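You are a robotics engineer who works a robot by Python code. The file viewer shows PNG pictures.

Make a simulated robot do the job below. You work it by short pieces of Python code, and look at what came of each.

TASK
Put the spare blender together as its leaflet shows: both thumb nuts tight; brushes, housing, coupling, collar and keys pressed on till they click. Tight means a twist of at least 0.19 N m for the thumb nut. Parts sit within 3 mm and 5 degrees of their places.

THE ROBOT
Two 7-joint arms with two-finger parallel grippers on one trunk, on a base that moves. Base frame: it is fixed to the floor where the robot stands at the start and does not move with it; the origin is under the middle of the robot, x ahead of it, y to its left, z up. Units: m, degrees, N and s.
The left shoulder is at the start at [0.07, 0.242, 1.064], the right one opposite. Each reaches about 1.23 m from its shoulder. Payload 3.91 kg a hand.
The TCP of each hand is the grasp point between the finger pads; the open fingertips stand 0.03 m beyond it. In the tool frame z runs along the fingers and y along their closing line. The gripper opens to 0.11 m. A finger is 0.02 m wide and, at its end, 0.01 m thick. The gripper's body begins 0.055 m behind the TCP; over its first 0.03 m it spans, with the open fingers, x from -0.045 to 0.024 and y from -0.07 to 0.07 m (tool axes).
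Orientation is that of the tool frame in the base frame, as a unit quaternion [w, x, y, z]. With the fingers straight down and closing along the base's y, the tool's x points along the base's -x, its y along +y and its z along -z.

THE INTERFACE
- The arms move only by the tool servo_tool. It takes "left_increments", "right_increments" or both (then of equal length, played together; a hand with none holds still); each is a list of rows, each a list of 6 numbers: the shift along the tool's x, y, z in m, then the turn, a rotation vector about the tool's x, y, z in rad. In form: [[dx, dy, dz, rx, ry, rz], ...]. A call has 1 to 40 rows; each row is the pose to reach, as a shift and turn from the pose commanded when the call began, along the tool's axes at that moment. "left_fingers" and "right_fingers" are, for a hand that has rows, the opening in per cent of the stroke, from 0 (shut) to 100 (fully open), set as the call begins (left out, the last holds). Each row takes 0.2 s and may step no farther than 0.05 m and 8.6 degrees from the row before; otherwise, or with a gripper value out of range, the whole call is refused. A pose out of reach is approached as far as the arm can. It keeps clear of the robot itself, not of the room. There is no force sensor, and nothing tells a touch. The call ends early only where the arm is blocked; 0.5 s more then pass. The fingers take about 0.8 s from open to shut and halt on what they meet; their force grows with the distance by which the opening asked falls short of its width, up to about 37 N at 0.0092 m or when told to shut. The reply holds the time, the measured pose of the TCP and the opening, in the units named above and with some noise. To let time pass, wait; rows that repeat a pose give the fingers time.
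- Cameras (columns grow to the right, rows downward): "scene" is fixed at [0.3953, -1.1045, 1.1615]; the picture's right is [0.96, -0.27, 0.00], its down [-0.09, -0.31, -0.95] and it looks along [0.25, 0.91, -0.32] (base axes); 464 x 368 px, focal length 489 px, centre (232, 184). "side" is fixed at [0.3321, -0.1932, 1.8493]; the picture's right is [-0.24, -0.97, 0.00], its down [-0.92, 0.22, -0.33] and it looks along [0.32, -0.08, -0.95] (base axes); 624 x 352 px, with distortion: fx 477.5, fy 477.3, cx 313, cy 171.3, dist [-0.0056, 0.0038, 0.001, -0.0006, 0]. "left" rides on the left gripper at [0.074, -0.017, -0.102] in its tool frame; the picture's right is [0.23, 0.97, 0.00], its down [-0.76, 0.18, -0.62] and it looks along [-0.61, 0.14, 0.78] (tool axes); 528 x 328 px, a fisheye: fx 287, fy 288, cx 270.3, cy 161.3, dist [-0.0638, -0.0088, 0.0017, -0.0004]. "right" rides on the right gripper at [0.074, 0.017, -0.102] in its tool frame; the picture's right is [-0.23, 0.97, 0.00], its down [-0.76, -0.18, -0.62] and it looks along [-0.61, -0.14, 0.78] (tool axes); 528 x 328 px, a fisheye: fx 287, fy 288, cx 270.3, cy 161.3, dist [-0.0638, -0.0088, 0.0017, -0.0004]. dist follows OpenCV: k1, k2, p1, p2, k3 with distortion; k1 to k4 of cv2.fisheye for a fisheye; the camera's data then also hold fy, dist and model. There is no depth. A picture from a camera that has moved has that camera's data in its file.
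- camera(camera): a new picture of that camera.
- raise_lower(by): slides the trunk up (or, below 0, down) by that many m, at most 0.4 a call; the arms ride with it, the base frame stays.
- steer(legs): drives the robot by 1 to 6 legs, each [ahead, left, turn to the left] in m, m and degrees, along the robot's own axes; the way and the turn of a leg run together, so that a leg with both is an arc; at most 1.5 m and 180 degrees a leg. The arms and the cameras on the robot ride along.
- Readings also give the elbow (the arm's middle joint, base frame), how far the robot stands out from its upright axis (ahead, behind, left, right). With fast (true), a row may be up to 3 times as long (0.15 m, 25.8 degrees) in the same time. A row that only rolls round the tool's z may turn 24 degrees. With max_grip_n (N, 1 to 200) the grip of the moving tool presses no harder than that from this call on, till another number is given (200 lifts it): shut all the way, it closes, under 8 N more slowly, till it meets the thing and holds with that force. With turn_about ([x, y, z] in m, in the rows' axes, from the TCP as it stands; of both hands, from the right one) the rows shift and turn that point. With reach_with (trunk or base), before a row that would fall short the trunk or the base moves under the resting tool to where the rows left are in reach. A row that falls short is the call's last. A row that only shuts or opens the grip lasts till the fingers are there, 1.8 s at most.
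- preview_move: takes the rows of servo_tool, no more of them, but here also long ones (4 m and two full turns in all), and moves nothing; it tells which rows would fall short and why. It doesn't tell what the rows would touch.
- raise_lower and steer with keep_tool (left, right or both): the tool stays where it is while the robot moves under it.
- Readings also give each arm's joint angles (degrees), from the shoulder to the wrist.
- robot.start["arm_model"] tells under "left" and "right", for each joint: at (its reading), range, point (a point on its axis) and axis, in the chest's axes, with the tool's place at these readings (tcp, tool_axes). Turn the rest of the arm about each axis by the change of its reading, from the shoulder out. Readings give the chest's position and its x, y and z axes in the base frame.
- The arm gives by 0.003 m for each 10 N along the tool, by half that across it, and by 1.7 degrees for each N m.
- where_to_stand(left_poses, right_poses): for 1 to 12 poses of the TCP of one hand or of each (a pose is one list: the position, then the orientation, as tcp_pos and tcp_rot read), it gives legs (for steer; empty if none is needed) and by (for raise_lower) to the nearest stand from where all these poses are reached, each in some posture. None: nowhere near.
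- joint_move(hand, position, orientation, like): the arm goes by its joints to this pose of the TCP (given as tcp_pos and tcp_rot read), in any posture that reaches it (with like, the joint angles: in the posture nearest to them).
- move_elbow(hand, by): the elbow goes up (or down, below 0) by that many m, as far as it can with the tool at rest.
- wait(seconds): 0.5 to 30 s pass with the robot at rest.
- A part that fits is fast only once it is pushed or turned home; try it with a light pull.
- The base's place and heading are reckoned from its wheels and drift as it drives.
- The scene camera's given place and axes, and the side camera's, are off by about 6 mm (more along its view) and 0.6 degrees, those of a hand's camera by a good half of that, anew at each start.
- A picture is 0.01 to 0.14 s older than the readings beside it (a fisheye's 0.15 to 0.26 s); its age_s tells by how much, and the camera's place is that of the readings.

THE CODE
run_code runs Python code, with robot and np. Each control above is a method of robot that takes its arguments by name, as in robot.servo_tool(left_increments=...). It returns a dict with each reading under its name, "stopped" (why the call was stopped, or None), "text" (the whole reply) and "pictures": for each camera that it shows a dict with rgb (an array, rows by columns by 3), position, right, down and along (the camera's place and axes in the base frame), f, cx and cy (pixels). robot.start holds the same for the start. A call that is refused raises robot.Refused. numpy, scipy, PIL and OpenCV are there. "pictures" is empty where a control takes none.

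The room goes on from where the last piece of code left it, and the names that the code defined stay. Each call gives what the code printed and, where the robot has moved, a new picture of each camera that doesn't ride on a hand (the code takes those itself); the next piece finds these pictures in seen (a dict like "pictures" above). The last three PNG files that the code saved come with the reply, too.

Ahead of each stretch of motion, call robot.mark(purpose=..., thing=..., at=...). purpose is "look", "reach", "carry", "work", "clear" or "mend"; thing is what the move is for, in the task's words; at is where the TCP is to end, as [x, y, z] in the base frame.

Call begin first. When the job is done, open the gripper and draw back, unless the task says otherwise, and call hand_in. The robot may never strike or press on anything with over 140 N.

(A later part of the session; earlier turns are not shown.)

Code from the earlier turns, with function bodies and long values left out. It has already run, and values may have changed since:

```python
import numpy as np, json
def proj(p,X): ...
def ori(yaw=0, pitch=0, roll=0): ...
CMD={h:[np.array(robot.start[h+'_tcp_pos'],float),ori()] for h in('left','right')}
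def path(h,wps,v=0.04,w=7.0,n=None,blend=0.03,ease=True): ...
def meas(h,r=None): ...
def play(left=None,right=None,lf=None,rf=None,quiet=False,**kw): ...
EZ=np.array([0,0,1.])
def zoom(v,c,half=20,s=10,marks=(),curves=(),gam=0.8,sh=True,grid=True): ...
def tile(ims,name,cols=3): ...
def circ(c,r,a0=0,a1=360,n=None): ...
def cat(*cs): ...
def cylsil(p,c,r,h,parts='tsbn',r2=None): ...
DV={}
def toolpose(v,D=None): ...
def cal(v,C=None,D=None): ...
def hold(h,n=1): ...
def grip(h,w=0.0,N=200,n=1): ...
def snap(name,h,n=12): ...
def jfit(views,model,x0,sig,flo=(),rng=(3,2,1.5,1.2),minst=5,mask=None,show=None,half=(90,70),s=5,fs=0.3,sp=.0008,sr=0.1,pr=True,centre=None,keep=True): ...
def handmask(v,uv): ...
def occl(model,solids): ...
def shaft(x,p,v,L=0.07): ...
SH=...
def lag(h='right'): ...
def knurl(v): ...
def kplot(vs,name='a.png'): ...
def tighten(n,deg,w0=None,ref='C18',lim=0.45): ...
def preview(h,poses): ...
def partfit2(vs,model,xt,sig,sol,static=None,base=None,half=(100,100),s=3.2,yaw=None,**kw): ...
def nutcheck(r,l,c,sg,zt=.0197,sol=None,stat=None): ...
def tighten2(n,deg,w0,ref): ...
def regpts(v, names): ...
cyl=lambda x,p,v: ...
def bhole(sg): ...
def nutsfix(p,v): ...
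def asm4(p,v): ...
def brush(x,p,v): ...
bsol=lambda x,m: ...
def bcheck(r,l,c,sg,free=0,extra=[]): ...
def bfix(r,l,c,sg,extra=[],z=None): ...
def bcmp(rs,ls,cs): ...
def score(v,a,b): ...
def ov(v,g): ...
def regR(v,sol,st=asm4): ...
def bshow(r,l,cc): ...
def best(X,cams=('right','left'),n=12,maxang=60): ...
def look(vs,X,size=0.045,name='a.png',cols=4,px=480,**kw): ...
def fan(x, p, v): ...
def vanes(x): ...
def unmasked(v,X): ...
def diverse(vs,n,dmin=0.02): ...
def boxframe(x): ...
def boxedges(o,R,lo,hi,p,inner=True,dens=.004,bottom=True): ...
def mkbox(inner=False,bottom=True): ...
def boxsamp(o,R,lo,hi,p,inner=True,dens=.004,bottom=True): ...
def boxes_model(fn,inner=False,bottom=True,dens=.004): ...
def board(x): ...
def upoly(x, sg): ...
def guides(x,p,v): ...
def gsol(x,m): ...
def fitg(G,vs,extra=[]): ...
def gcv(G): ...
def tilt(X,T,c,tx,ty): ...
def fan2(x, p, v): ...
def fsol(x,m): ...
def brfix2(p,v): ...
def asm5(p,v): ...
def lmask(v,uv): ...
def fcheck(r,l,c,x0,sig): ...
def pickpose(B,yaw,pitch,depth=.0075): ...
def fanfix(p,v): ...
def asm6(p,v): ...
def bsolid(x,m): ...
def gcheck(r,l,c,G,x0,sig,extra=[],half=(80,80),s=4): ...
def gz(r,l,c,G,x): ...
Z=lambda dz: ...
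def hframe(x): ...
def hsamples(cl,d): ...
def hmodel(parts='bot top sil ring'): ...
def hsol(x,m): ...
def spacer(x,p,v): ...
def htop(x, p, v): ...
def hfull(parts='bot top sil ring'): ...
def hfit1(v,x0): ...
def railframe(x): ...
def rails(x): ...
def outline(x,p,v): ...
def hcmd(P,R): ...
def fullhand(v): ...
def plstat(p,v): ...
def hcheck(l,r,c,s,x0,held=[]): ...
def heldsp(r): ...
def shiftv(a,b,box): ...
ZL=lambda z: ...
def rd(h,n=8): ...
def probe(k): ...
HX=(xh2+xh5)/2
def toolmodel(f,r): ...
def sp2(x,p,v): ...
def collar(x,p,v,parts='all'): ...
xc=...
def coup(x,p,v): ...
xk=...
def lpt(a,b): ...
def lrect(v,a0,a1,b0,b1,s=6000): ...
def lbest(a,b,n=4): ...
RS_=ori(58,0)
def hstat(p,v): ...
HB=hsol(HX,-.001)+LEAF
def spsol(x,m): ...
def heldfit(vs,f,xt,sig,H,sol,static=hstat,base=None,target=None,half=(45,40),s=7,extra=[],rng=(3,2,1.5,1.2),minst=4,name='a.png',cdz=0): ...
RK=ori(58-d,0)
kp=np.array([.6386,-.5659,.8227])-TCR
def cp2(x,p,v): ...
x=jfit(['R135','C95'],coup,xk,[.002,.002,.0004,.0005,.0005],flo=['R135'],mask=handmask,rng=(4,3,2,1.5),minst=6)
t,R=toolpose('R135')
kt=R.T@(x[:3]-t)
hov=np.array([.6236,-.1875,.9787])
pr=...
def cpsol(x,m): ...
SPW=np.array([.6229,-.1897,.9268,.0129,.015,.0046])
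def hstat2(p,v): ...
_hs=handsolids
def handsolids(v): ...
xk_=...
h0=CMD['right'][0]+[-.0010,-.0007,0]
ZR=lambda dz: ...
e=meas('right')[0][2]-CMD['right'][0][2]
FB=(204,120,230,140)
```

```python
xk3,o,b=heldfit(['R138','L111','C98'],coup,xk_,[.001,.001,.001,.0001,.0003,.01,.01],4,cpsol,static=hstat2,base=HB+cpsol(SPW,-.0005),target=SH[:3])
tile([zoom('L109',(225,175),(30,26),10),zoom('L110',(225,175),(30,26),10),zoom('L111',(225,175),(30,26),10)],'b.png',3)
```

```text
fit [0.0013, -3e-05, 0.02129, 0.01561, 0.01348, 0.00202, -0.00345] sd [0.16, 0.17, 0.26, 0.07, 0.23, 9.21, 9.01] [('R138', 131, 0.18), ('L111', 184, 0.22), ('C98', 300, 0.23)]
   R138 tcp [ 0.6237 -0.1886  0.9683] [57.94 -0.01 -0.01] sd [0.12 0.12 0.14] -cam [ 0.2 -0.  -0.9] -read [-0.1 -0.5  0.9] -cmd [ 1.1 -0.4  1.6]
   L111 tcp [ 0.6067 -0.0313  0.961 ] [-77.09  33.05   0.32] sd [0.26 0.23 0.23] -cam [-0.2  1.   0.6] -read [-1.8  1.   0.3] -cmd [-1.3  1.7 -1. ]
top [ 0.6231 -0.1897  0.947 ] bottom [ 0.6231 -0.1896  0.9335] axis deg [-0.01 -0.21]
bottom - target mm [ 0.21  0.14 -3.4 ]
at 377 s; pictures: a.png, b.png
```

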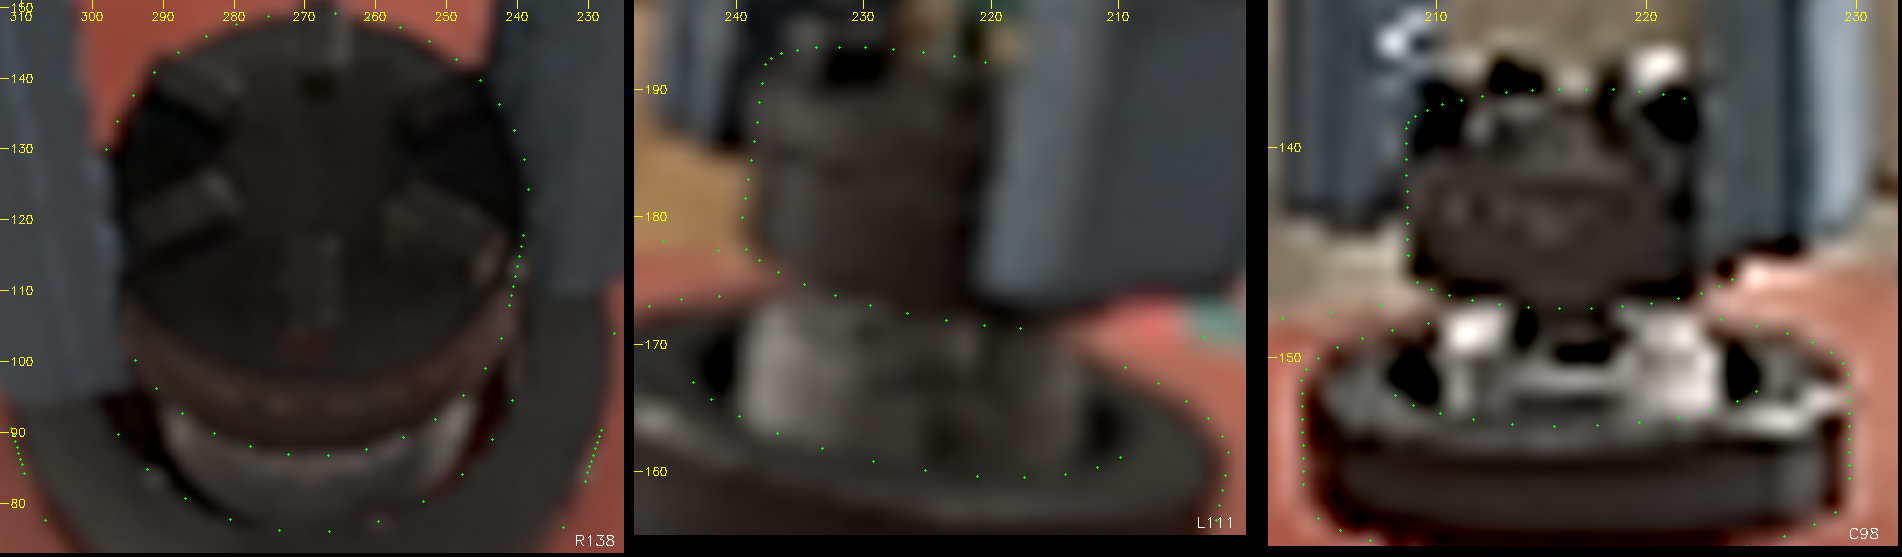

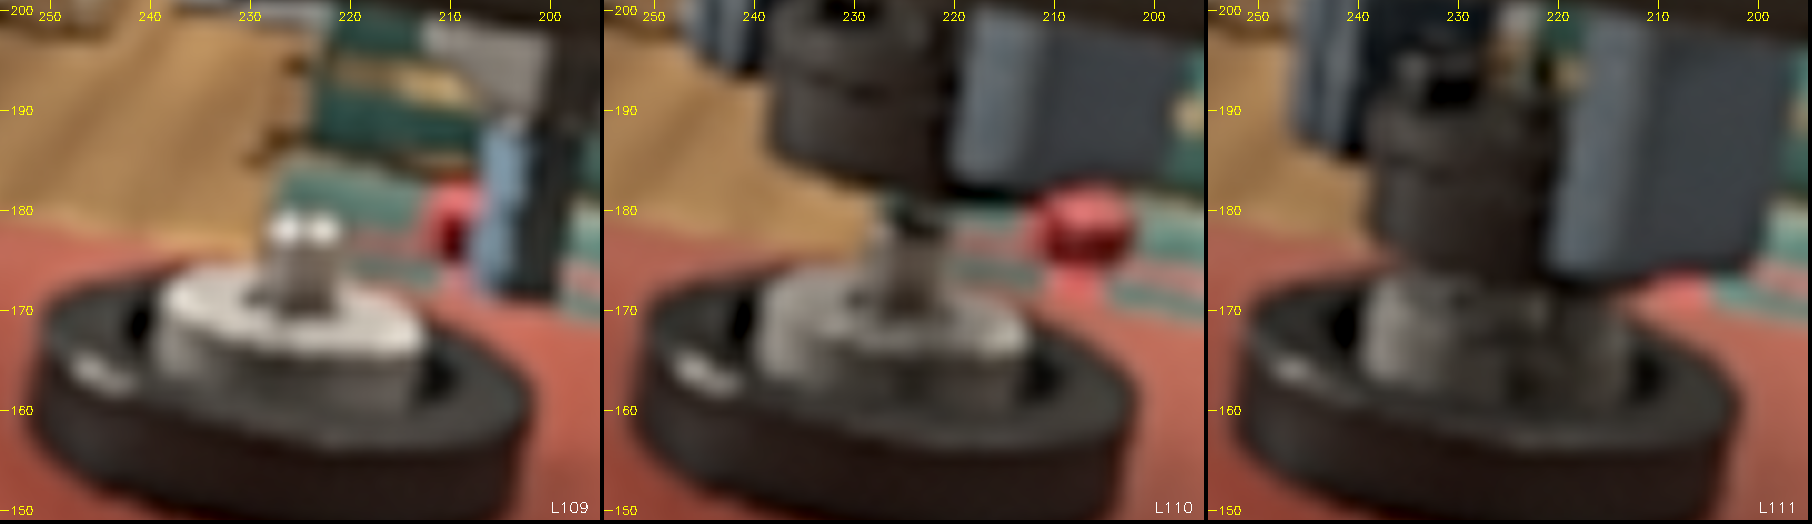

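```python
robot.mark(purpose='work',thing='coupling',at=ZR(-.015)[0].tolist())
for k,d in enumerate((-.014,-.016)):
    play(right=[ZR(d),ZR(d)]); snap('Cq%d'%k,'scene'); print(shiftv('C98','Cq%d'%k,FB)*2)
snap('L112','left'); snap('R139','right')
tile([zoom('R139',(268,115),(60,50),5),zoom('L112',(225,170),(36,30),8.3),zoom('Cq1',(216,148),(24,20),12.5)],'a.png',3)
```

```text
right t=377.1 pos [ 0.6239 -0.1873  0.966 ] err mm [1.3 0.9 1.3] ypr [58.05 -0.    0.  ] rerr [0.   0.   0.05] w 0.0307 q [-43.5, 137.8, 46.0, 123.9, 113.7, -65.7, 5.6] 
[0.348 0.556]
right t=377.8 pos [ 0.6239 -0.1881  0.9646] err mm [1.3 0.1 1.9] ypr [58.05 -0.    0.  ] rerr [0.   0.   0.05] w 0.0307 q [-43.6, 137.8, 45.8, 124.0, 113.4, -65.6, 5.7] 
[0.5769 2.6778]
L112 cam-tcp [ 0.6073 -0.0323  0.9603] [-76.88  33.06   0.13] read [ 0.6087 -0.0323  0.9605] [-76.93  32.94   0.2 ]
R139 cam-tcp [ 0.6234 -0.1887  0.9634] [58.02  0.07 -0.06] read [ 0.6239 -0.1881  0.9646] [58.05 -0.    0.  ]
at 378 s; pictures: scene, side, a.png
```

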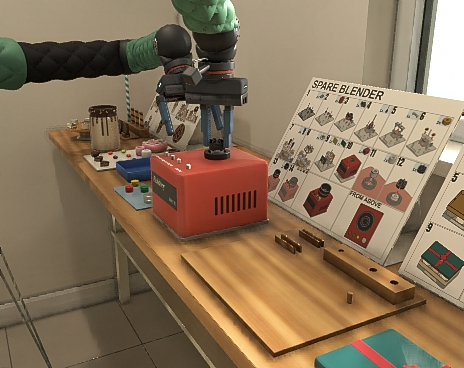

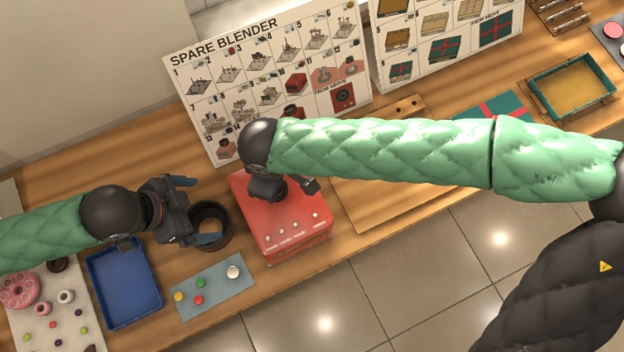

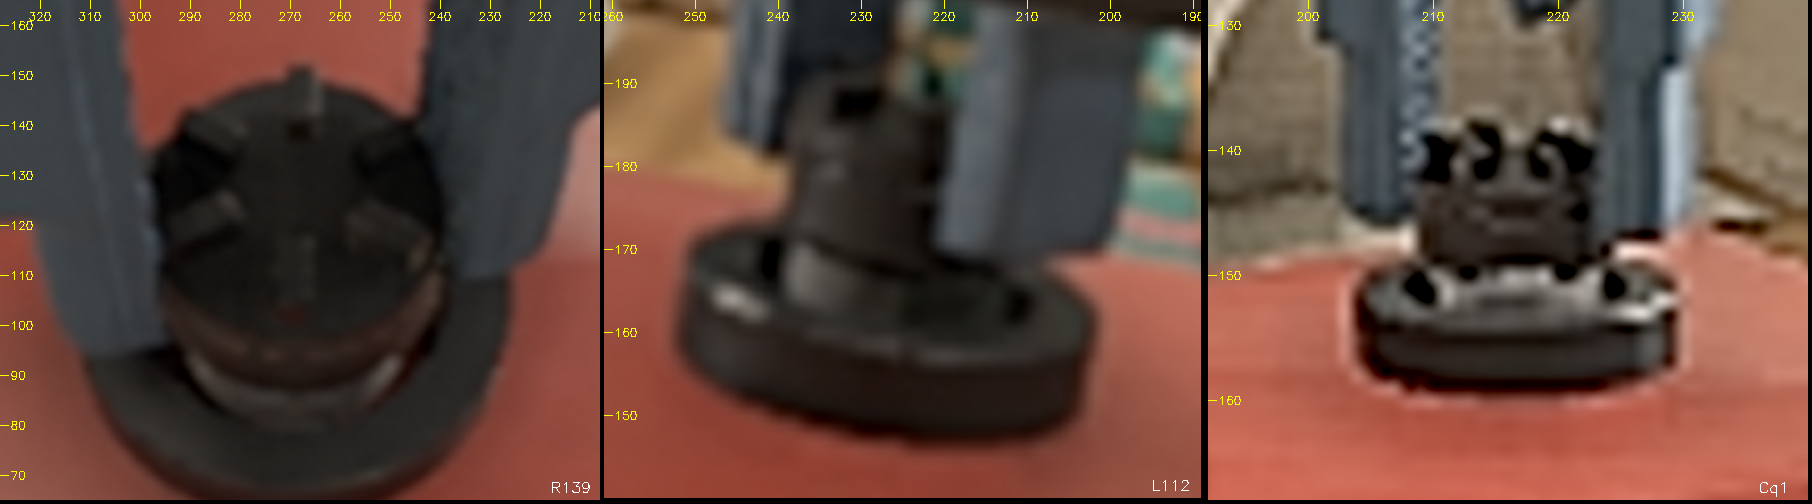

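```python
for k,ds in enumerate(((-.018,-.020,-.020),(-.023,-.026,-.026)),2):
    play(right=[ZR(d) for d in ds]); snap('Cq%d'%k,'scene'); print(shiftv('C98','Cq%d'%k,FB)*2)
    snap('L%d'%(111+k),'left'); snap('R%d'%(138+k),'right')
    xk3,o,b=heldfit(['R%d'%(138+k),'L%d'%(111+k),'Cq%d'%k],coup,xk_,[.001,.001,.001,.0001,.0003,.01,.01],4,cpsol,static=hstat2,base=HB+cpsol(SPW,-.0005),target=SPW[:3])
tile([zoom(v,(225,175),(30,26),10) for v in('L112','L113','L114')],'b.png',3)
```

```text
right t=378.4 pos [ 0.6237 -0.1874  0.9633] err mm [1.1 0.8 4.6] ypr [58.05 -0.16 -0.04] rerr [-0.16  0.04  0.05] w 0.0307 q [-43.7, 137.9, 45.7, 124.0, 113.3, -65.4, 5.8] 
[0.6138 4.2244]
L113 cam-tcp [ 0.6067 -0.0321  0.9607] [-76.92  33.08   0.18] read [ 0.6082 -0.0322  0.9609] [-76.93  32.94   0.2 ]
R140 cam-tcp [ 0.6232 -0.1888  0.9628] [58.14  0.06 -0.1 ] read [ 0.6237 -0.1874  0.9633] [58.05 -0.16 -0.04]
fit [0.00129, -0.0001, 0.02131, 0.01566, 0.01362, 0.00317, -0.00049] sd [0.19, 0.19, 0.25, 0.07, 0.23, 9.33, 8.88] [('R140', 124, 0.2), ('L113', 177, 0.19), ('Cq2', 300, 0.22)]
   R140 tcp [ 0.6235 -0.1889  0.9626] [57.97 -0.15 -0.03] sd [0.12 0.12 0.14] -cam [ 0.3 -0.1 -0.2] -read [-0.2 -1.5 -0.7] -cmd [ 0.9 -0.7  3.9]
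   L113 tcp [ 0.6065 -0.0313  0.9612] [-77.1   33.07   0.34] sd [0.26 0.23 0.23] -cam [-0.2  0.8  0.5] -read [-1.7  0.9  0.3] -cmd [-1.5  1.7 -0.8]
top [ 0.6229 -0.1901  0.9413] bottom [ 0.6228 -0.1901  0.9276] axis deg [0.19 0.02]
bottom - target mm [-0.09 -0.42  0.84]
right t=379.2 pos [ 0.6241 -0.1875  0.9584] err mm [1.5 0.7 5.7] ypr [58.15 -0.06 -0.1 ] rerr [-0.1  -0.06  0.15] w 0.0307 q [-44.0, 138.0, 45.6, 124.0, 113.1, -65.2, 5.6] 
[0.3489 2.3516]
L114 cam-tcp [ 0.607  -0.0321  0.9603] [-76.91  33.08   0.14] read [ 0.6069 -0.0314  0.9608] [-76.93  32.94   0.2 ]
R141 cam-tcp [ 0.6228 -0.1877  0.9591] [58.21  0.11 -0.05] read [ 0.6241 -0.1875  0.9584] [58.15 -0.06 -0.1 ]
fit [0.00132, -0.0001, 0.01966, 0.0157, 0.01348, 0.00295, 0.00213] sd [0.19, 0.21, 0.24, 0.08, 0.22, 9.03, 8.92] [('R141', 124, 0.19), ('L114', 176, 0.22), ('Cq3', 289, 0.23)]
   R141 tcp [ 0.6235 -0.1887  0.9605] [58.08 -0.1  -0.09] sd [0.12 0.11 0.13] -cam [ 0.7 -0.9  1.5] -read [-0.6 -1.2  2.1] -cmd [ 0.9 -0.5  7.8]
   L114 tcp [ 0.6065 -0.0311  0.961 ] [-77.08  33.05   0.35] sd [0.26 0.23 0.23] -cam [-0.5  1.   0.7] -read [-0.4  0.3  0.2] -cmd [-1.5  1.9 -1. ]
top [ 0.6229 -0.1899  0.9409] bottom [ 0.6229 -0.1899  0.9274] axis deg [0.19 0.15]
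bottom - target mm [-0.01 -0.21  0.57]
at 379 s; pictures: scene, side, a.png, b.png
```

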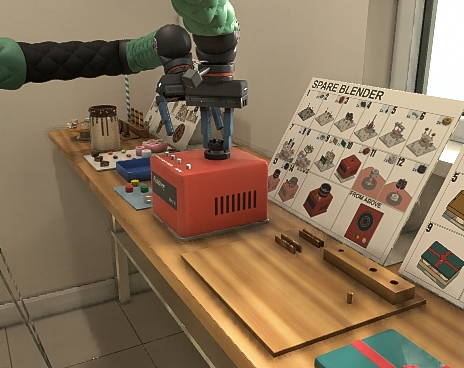

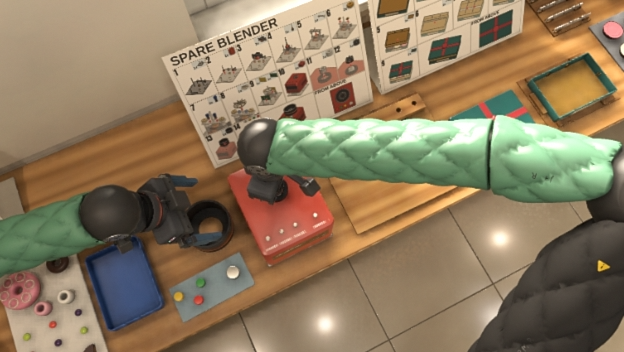

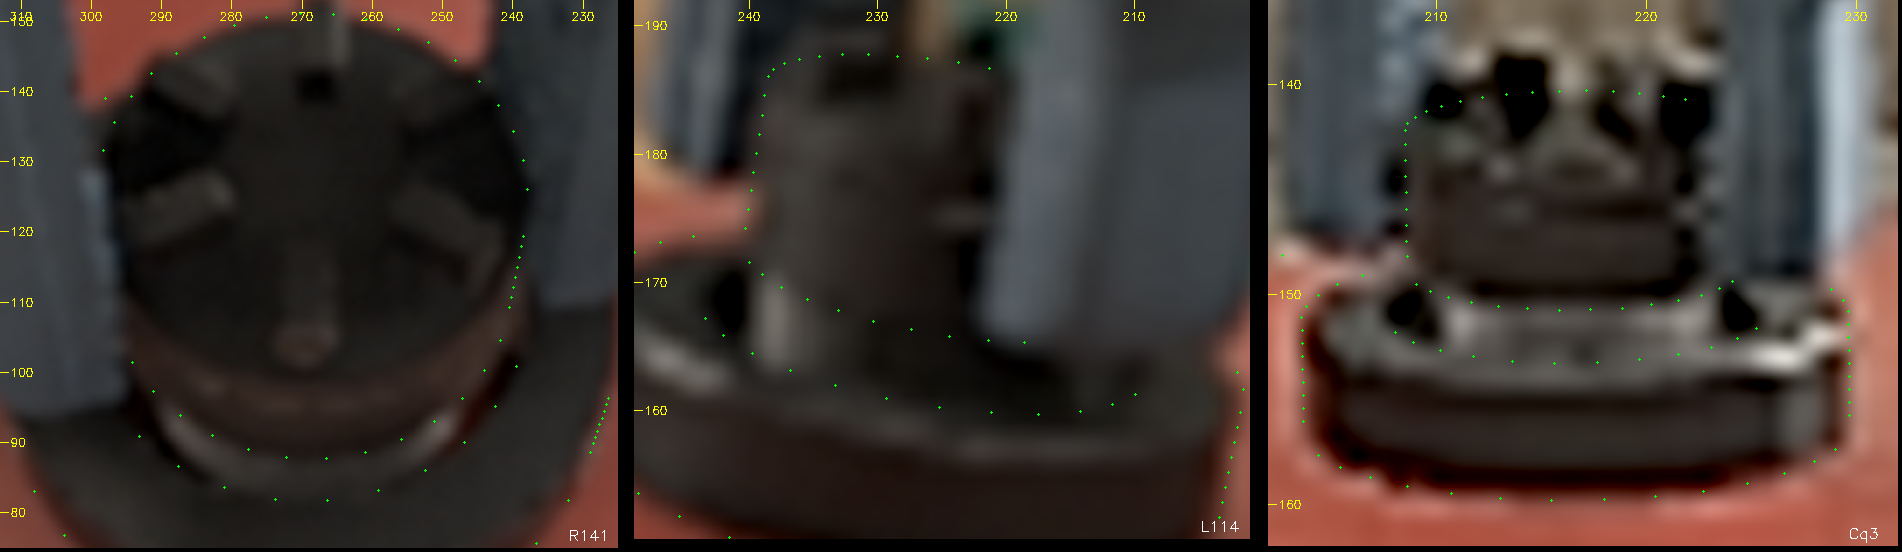

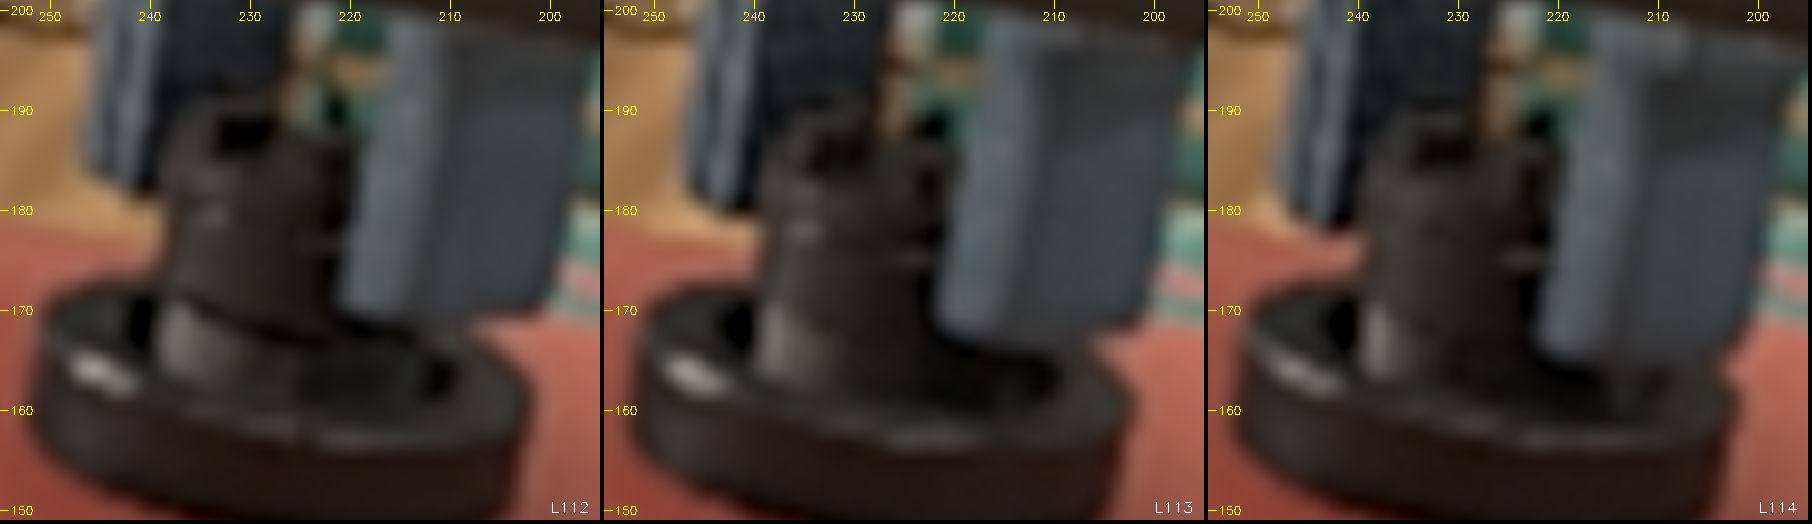

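```python
for box in((210,137,223,153),(211,137,222,146),(211,146,222,153),(203,152,231,161)):
    print(box,[ (shiftv('Cq2',c,box)*2).round(2) for c in('Cq1','Cq3')])
for box in((226,180,240,194),(230,163,243,176),(205,146,252,160)):
    print(box,[ (shiftv('L113',c,box)).round(2) for c in('L112','L114')])
# spacer top from L109
DV.pop('L109',None); ims=[]
m=occl(lambda x,p,v:hstat2(p,v),cpsol(SPW,.001)+HB+handsolids('L109'))
jfit(['L109'],m,[0.],[1.],flo=['L109'],mask=handmask,minst=4,rng=(4,3,2,1.5))
x=jfit(['L109'],lambda x,p,v:cylsil(p,np.array(x[:3]),x[3],.004,'tns'),SPW,[.0003,.0003,.002,.0002,0,0],minst=4,show=ims,half=(30,26),s=10)
ims+= [zoom(c,(216,147),(15,13),20) for c in('Cq2','Cq3')]
tile(ims,'a.png',3)
```

```text
(210, 137, 223, 153) [array([ 0.13, -1.34], dtype=float32), array([-0.06,  0.06], dtype=float32)]
(211, 137, 222, 146) [array([ 0.5 , -1.04], dtype=float32), array([0.03, 0.06], dtype=float32)]
(211, 146, 222, 153) [array([-1.34, -1.31], dtype=float32), array([-1.21, -0.12], dtype=float32)]
(203, 152, 231, 161) [array([-0.11,  0.07], dtype=float32), array([0.02, 0.03], dtype=float32)]
(226, 180, 240, 194) [array([-0.24,  1.78], dtype=float32), array([0.31, 0.12], dtype=float32)]
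(230, 163, 243, 176) [array([-0.62,  0.29], dtype=float32), array([0.22, 0.09], dtype=float32)]
(205, 146, 252, 160) [array([-0.5 ,  0.43], dtype=float32), array([0.07, 0.67], dtype=float32)]
fit [0.0] sd [1000.0] [('L109', 207, 0.26)]
   L109 tcp [ 0.6069 -0.0312  0.9609] [-77.12  33.06   0.36] sd [0.26 0.22 0.23] -cam [-0.1  1.3  0.3] -read [-1.6  1.5  0.1] -cmd [-1.1  1.8 -1.1]
fit [0.62334, -0.18958, 0.9266, 0.0131, 0.015, 0.0046] sd [0.13, 0.29, 0.17, 0.1] [('L109', 46, 0.23)]
at 379 s; pictures: a.png
```

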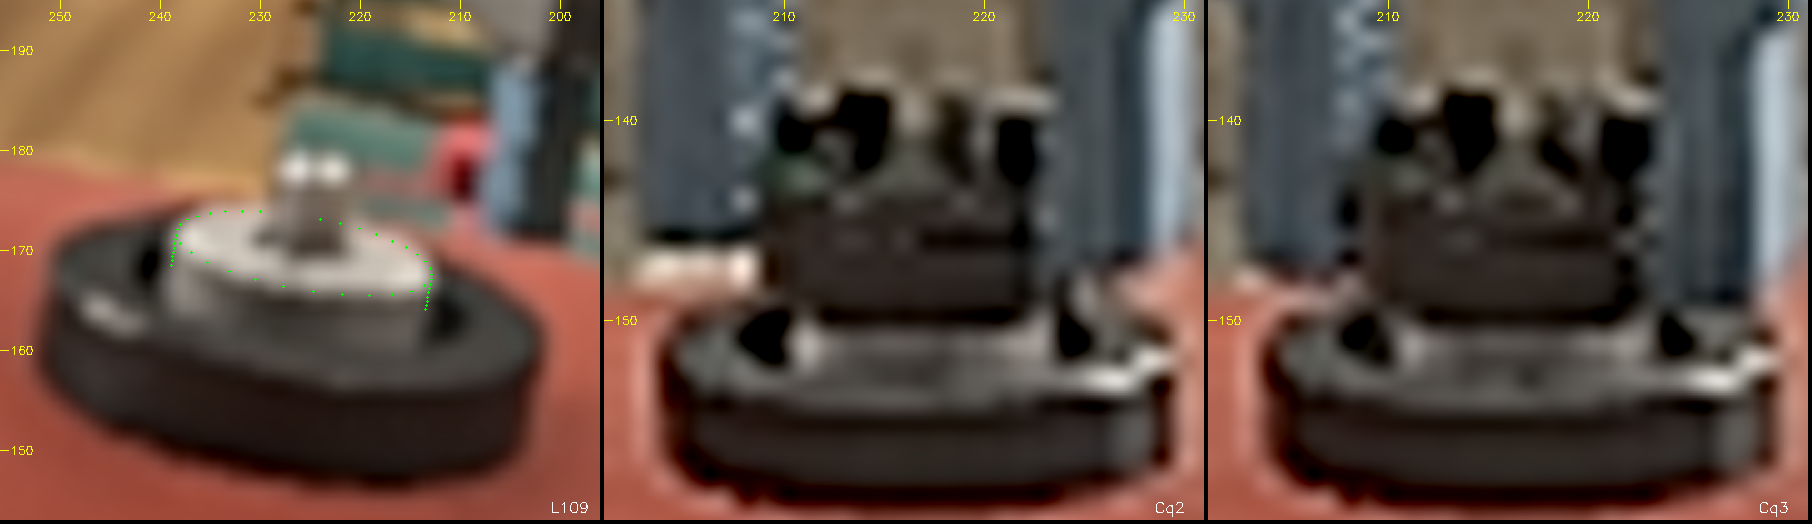

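```python
robot.mark(purpose='work',thing='coupling',at=[.6229,-.1897,.9765])
hc=h0+[-.0007,-.0011,0]
ZC=lambda z:(np.array([hc[0],hc[1],z]),RS_)
play(right=[ZR(-.021),ZR(-.0185),ZR(-.018),ZR(-.014),ZC(.976),ZC(.984)],rf=.042)
snap('C99','scene'); snap('L115','left')
play(right=[ZC(.984)]*3+[ZC(z) for z in(.981,.977,.972,.966,.962,.962)],rf=0.0)
snap('C100','scene'); snap('L116','left'); snap('R142','right')
for box in((207,141,226,153),(203,152,231,161)): print(box,(shiftv('C99','C100',box)*2).round(2))
tile([zoom(v,(225,175),(30,26),8) for v in('L115','L116')]+[zoom(c,(216,147),(15,13),16) for c in('C99','C100')],'a.png',4)
```

```text
right t=380.9 pos [ 0.6242 -0.1886  0.9816] err mm [ 2.3  0.7 -2.4] ypr [58.15 -0.    0.  ] rerr [0.   0.   0.15] w 0.0413 q [-42.6, 137.3, 46.9, 123.8, 114.8, -67.3, 4.9] 
L115 cam-tcp [ 0.6073 -0.0323  0.9605] [-76.89  33.06   0.13] read [ 0.6071 -0.0316  0.961 ] [-76.93  32.94   0.2 ]
right t=383.2 pos [ 0.6224 -0.1891  0.9768] err mm [ 0.5  0.2 14.8] ypr [58.15  0.14 -0.21] rerr [ 0.01 -0.26  0.15] w 0.0 q [-43.1, 137.6, 46.4, 123.6, 114.2, -66.6, 5.0] 
L116 cam-tcp [ 0.6061 -0.0328  0.9603] [-76.98  33.03   0.26] read [ 0.6064 -0.0318  0.9602] [-76.93  32.94   0.2 ]
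R142 cam-tcp [ 0.622  -0.1898  0.977 ] [58.16  0.16 -0.28] read [ 0.6224 -0.1891  0.9768] [58.15  0.14 -0.21]
(207, 141, 226, 153) [-0.    0.12]
(203, 152, 231, 161) [0.11 0.22]
at 383 s; pictures: scene, side, a.png
```

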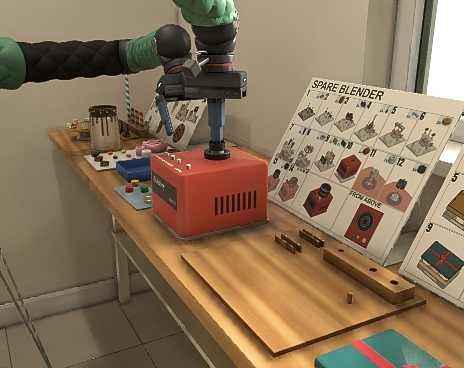

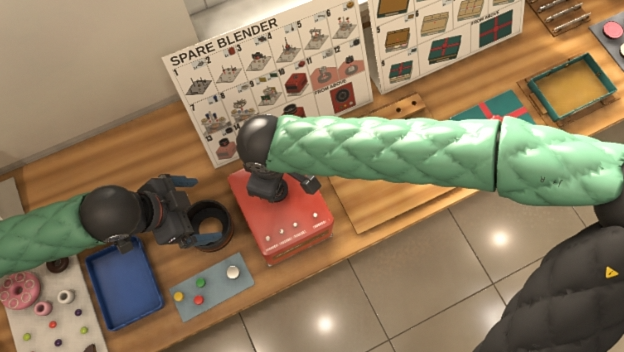

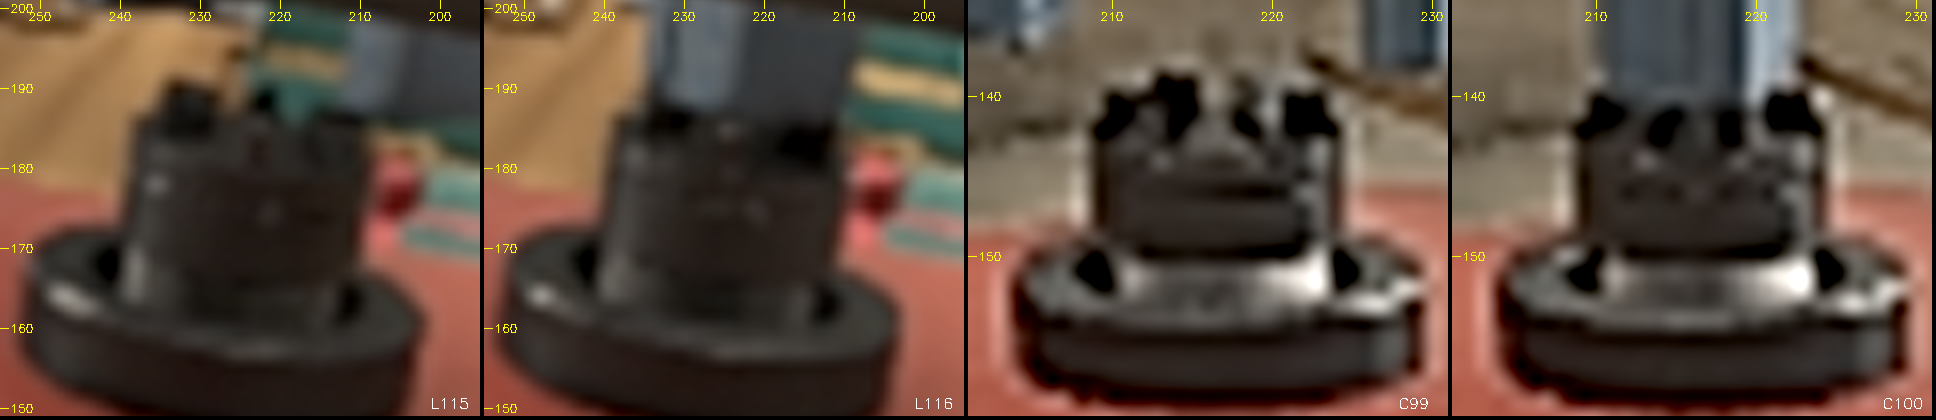

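```python
RC_=ori(-77,0); TCL=np.array([-.001,.0005,-.0015])
cp_=np.array([.6089,-.0273,.8715])-TCL
REST=(np.array([.60,-.47,1.09]),ori(45,0))
pr=[ZC(.970),ZC(.980)]
sv=list(CMD['right']); CMD['right']=list(pr[-1]); pr+=path('right',[(np.array([.622,-.20,1.03]),RS_),REST],v=.045); CMD['right']=sv
pl=hold('left',2)+path('left',[(cp_+[0,0,.04],ori(-77,4)),(cp_,RC_)],v=.03,w=5.5)
print(len(pl),len(pr)); 
if preview('left',pl) and preview('right',pr):
    robot.mark(purpose='clear',thing='coupling',at=REST[0].tolist())
    play(right=pr[:3])
    robot.mark(purpose='reach',thing='collar',at=cp_.tolist())
    play(left=pl[2:]+[pl[-1]],right=pr[3:],rf=.08)
    snap('C101','scene'); snap('L117','left'); snap('S15','side')
    p=cal('L117'); VIS_={}
    tile([zoom('L117',(264,164),(264,164),3.4,curves=[proj(p,collar(xc,p,'L117')[0])])],'a.png',1)
```

```text
11 11
every row is in reach
every row is in reach
right t=384.4 pos [ 0.6236 -0.1935  1.0003] err mm [ 1.7  0.3 -0.8] ypr [58.15 -0.1   0.06] rerr [-0.06  0.1   0.15] w 0.0 q [-41.0, 136.8, 47.0, 123.3, 116.5, -68.7, 3.6] 
left t=386.6 pos [ 0.6084 -0.0273  0.871 ] err mm [-1.5  0.5 -2. ] ypr [-76.93   0.05  -0.25] rerr [-0.11  0.23  0.07] w 0.1101 q [94.5, 29.2, -94.5, 118.8, 92.1, -85.9, 12.5] 
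right t=386.6 pos [ 0.6014 -0.4707  1.0901] err mm [ 1.4 -0.7  0.1] ypr [44.77 -0.11  0.04] rerr [-0.04  0.11 -0.23] w 0.0799 q [-22.8, 109.7, 38.0, 116.8, 112.1, -93.4, -7.1] 
L117 cam-tcp [ 0.6094 -0.0281  0.87  ] [-77.01  -0.04  -0.17] read [ 0.6084 -0.0273  0.871 ] [-76.93   0.05  -0.25]
at 387 s; pictures: scene, side, a.png
```

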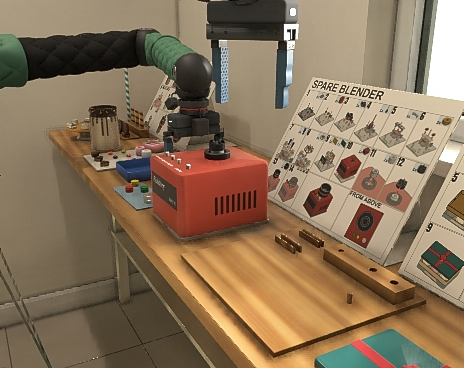

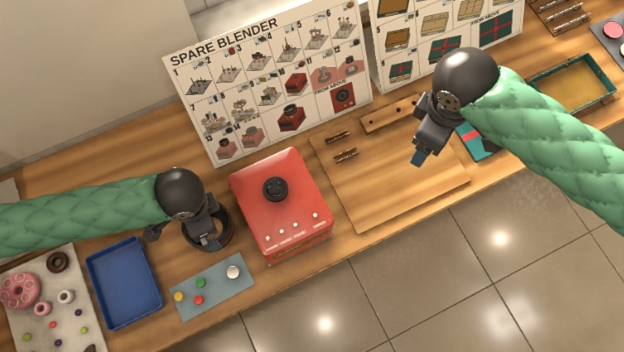

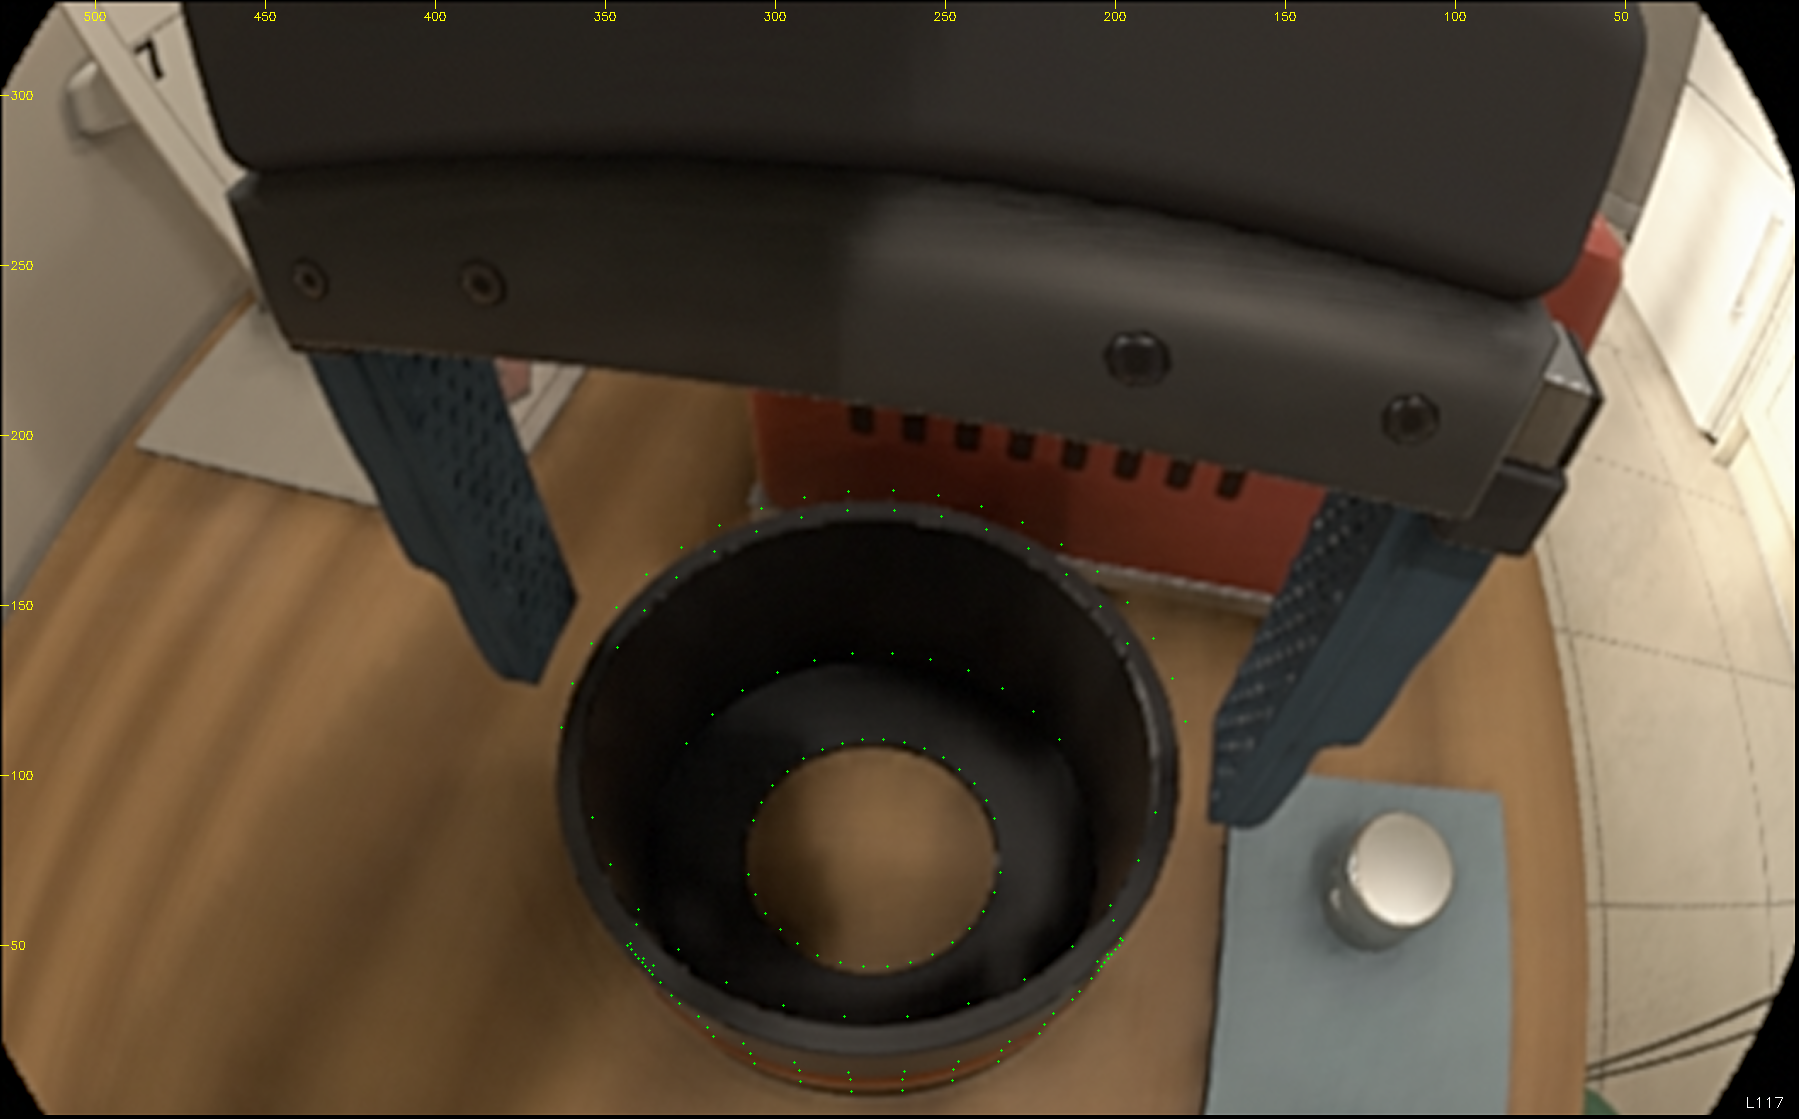

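```python
def collar2(x,p,v):
    c=np.array(x[:3]); ro,ri,H,rh,fl=x[3:8]
    d=p['position']-c; az=np.degrees(np.arctan2(d[1],d[0]))
    return cat(circ(c-.0004*EZ,ro-.0003,az+70,az+290,36),circ(c-.0004*EZ,ri+.0003,az-75,az+75,24),circ(c-H*EZ,rh,az+105,az+255,16),circ(c-(H-fl)*EZ,rh,az-75,az+75,16))
DV.pop('L117',None); ims=[]
x=jfit(['L117'],occl(collar2,handsolids('L117')),xc[:8],[0,0,0,.0004,.0004,0,.0004,0],flo=['L117'],mask=handmask,rng=(5,4,3,2,1.5),minst=4,show=ims,half=(130,90),s=6,sp=.002)
t,R=toolpose('L117'); ct=R.T@(x[:3]-t); print('in tool',ct); xc2=x.copy()
p=cal('L117')
ims=[zoom('L117',(268,105),(130,90),6.5,curves=[proj(p,collar2(x,p,0)[0]),proj(p,np.array([t+R@[a,s*.055,.031] for s in(-1,1) for a in np.linspace(-.01,.01,5)]))])]
tile(ims,'a.png',1)
```

```text
fit [0.60885, -0.02731, 0.83429, 0.05315, 0.04776, 0.05342, 0.02668, 0.00347] sd [0.28, 0.21, 0.13] [('L117', 88, 0.13)]
   L117 tcp [ 0.609  -0.0293  0.8717] [-76.97   0.02  -0.17] sd [0.19 0.31 0.7 ] -cam [-0.4 -1.2  1.7] -read [ 0.6 -2.   0.7] -cmd [-0.9 -1.5 -1.3]
in tool [0.002  0.0004 0.0374]
at 387 s; pictures: a.png
```

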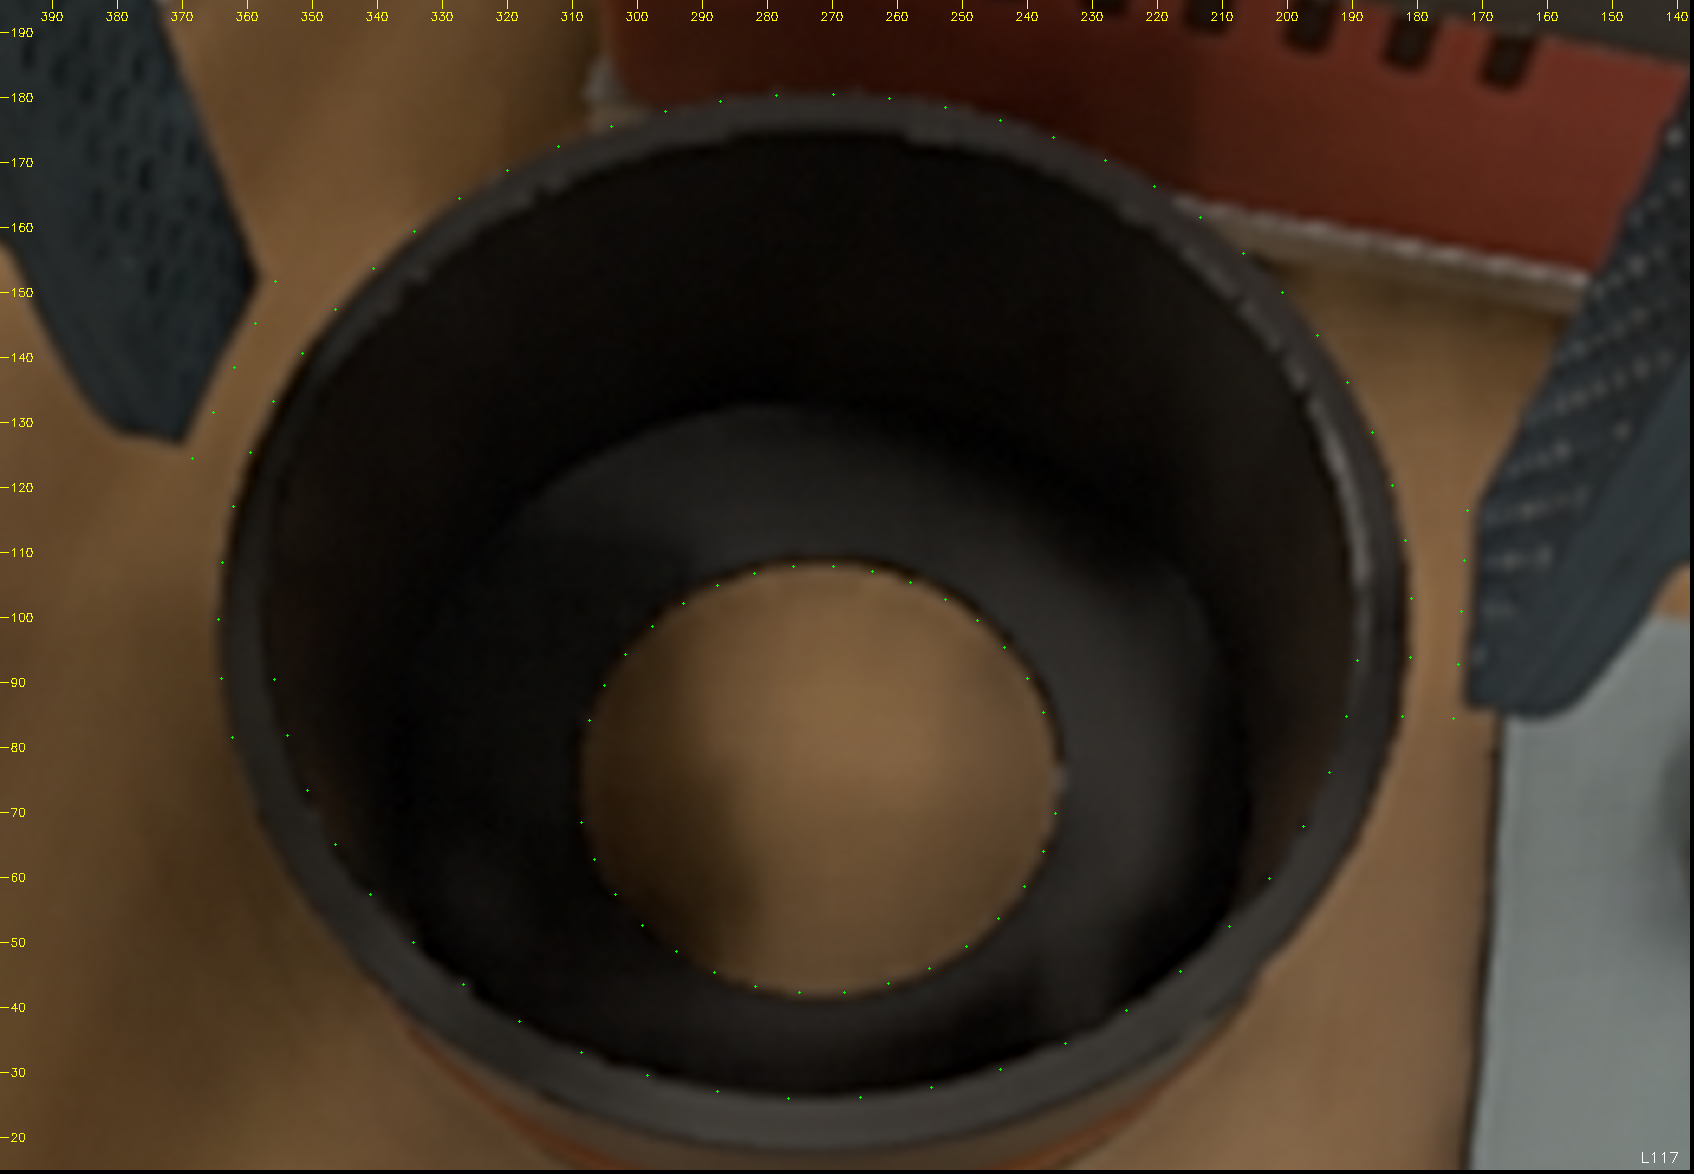

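```python
g0=CMD['left'][0]+RC_@[.0018,-.0001,0]
robot.mark(purpose='reach',thing='collar',at=(g0+[0,0,-.03]).tolist())
play(left=[(g0+[0,0,d],RC_) for d in(-.002,-.006,-.012,-.020,-.027,-.030)])
e=meas('left')[0][2]-CMD['left'][0][2]
if e<0.0003:
    grip('left',0.0,200)
snap('L118','left'); snap('S16','side')
x=xc2.copy(); ims=[]
x=jfit(['L118'],occl(collar2,handsolids('L118')),xc2,[0,0,0,.0001,.0001,0,.0001,0],flo=['L118'],mask=handmask,rng=(5,4,3,2,1.5),minst=4,show=ims,half=(150,110),s=5,sp=.002)
t,R=toolpose('L118'); ct=R.T@(x[:3]-t); print('in tool',ct); tile(ims,'a.png',1)
```

```text
left t=388.2 pos [ 0.6086 -0.0241  0.8426] err mm [-0.8  2.  -0.4] ypr [-76.93  -0.02  -0.16] rerr [-0.02  0.16  0.07] w 0.1101 q [92.5, 29.3, -95.8, 118.8, 89.5, -84.7, 12.6] 
left t=389.3 pos [ 0.6074 -0.0259  0.8403] err mm [-2.   0.2 -2.7] ypr [-76.93  -0.11  -0.23] rerr [0.05 0.25 0.07] w 0.1043 q [92.5, 29.2, -95.8, 118.9, 89.5, -84.8, 12.6] 
L118 cam-tcp [ 0.6074 -0.0268  0.8416] [-76.93  -0.02  -0.18] read [ 0.6074 -0.0259  0.8403] [-76.93  -0.11  -0.23]
fit [0.60885, -0.02731, 0.83429, 0.05315, 0.04778, 0.05342, 0.02668, 0.00347] sd [0.1, 0.09, 0.07] [('L118', 58, 0.1)]
   L118 tcp [ 0.6087 -0.0276  0.8406] [-76.93  -0.06  -0.18] sd [0.11 0.14 0.27] -cam [ 1.4 -0.9 -1. ] -read [ 1.3 -1.7  0.3] -cmd [-0.7 -1.6 -2.4]
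in tool [0.0003 0.0002 0.0064]
at 389 s; pictures: scene, side, a.png
```

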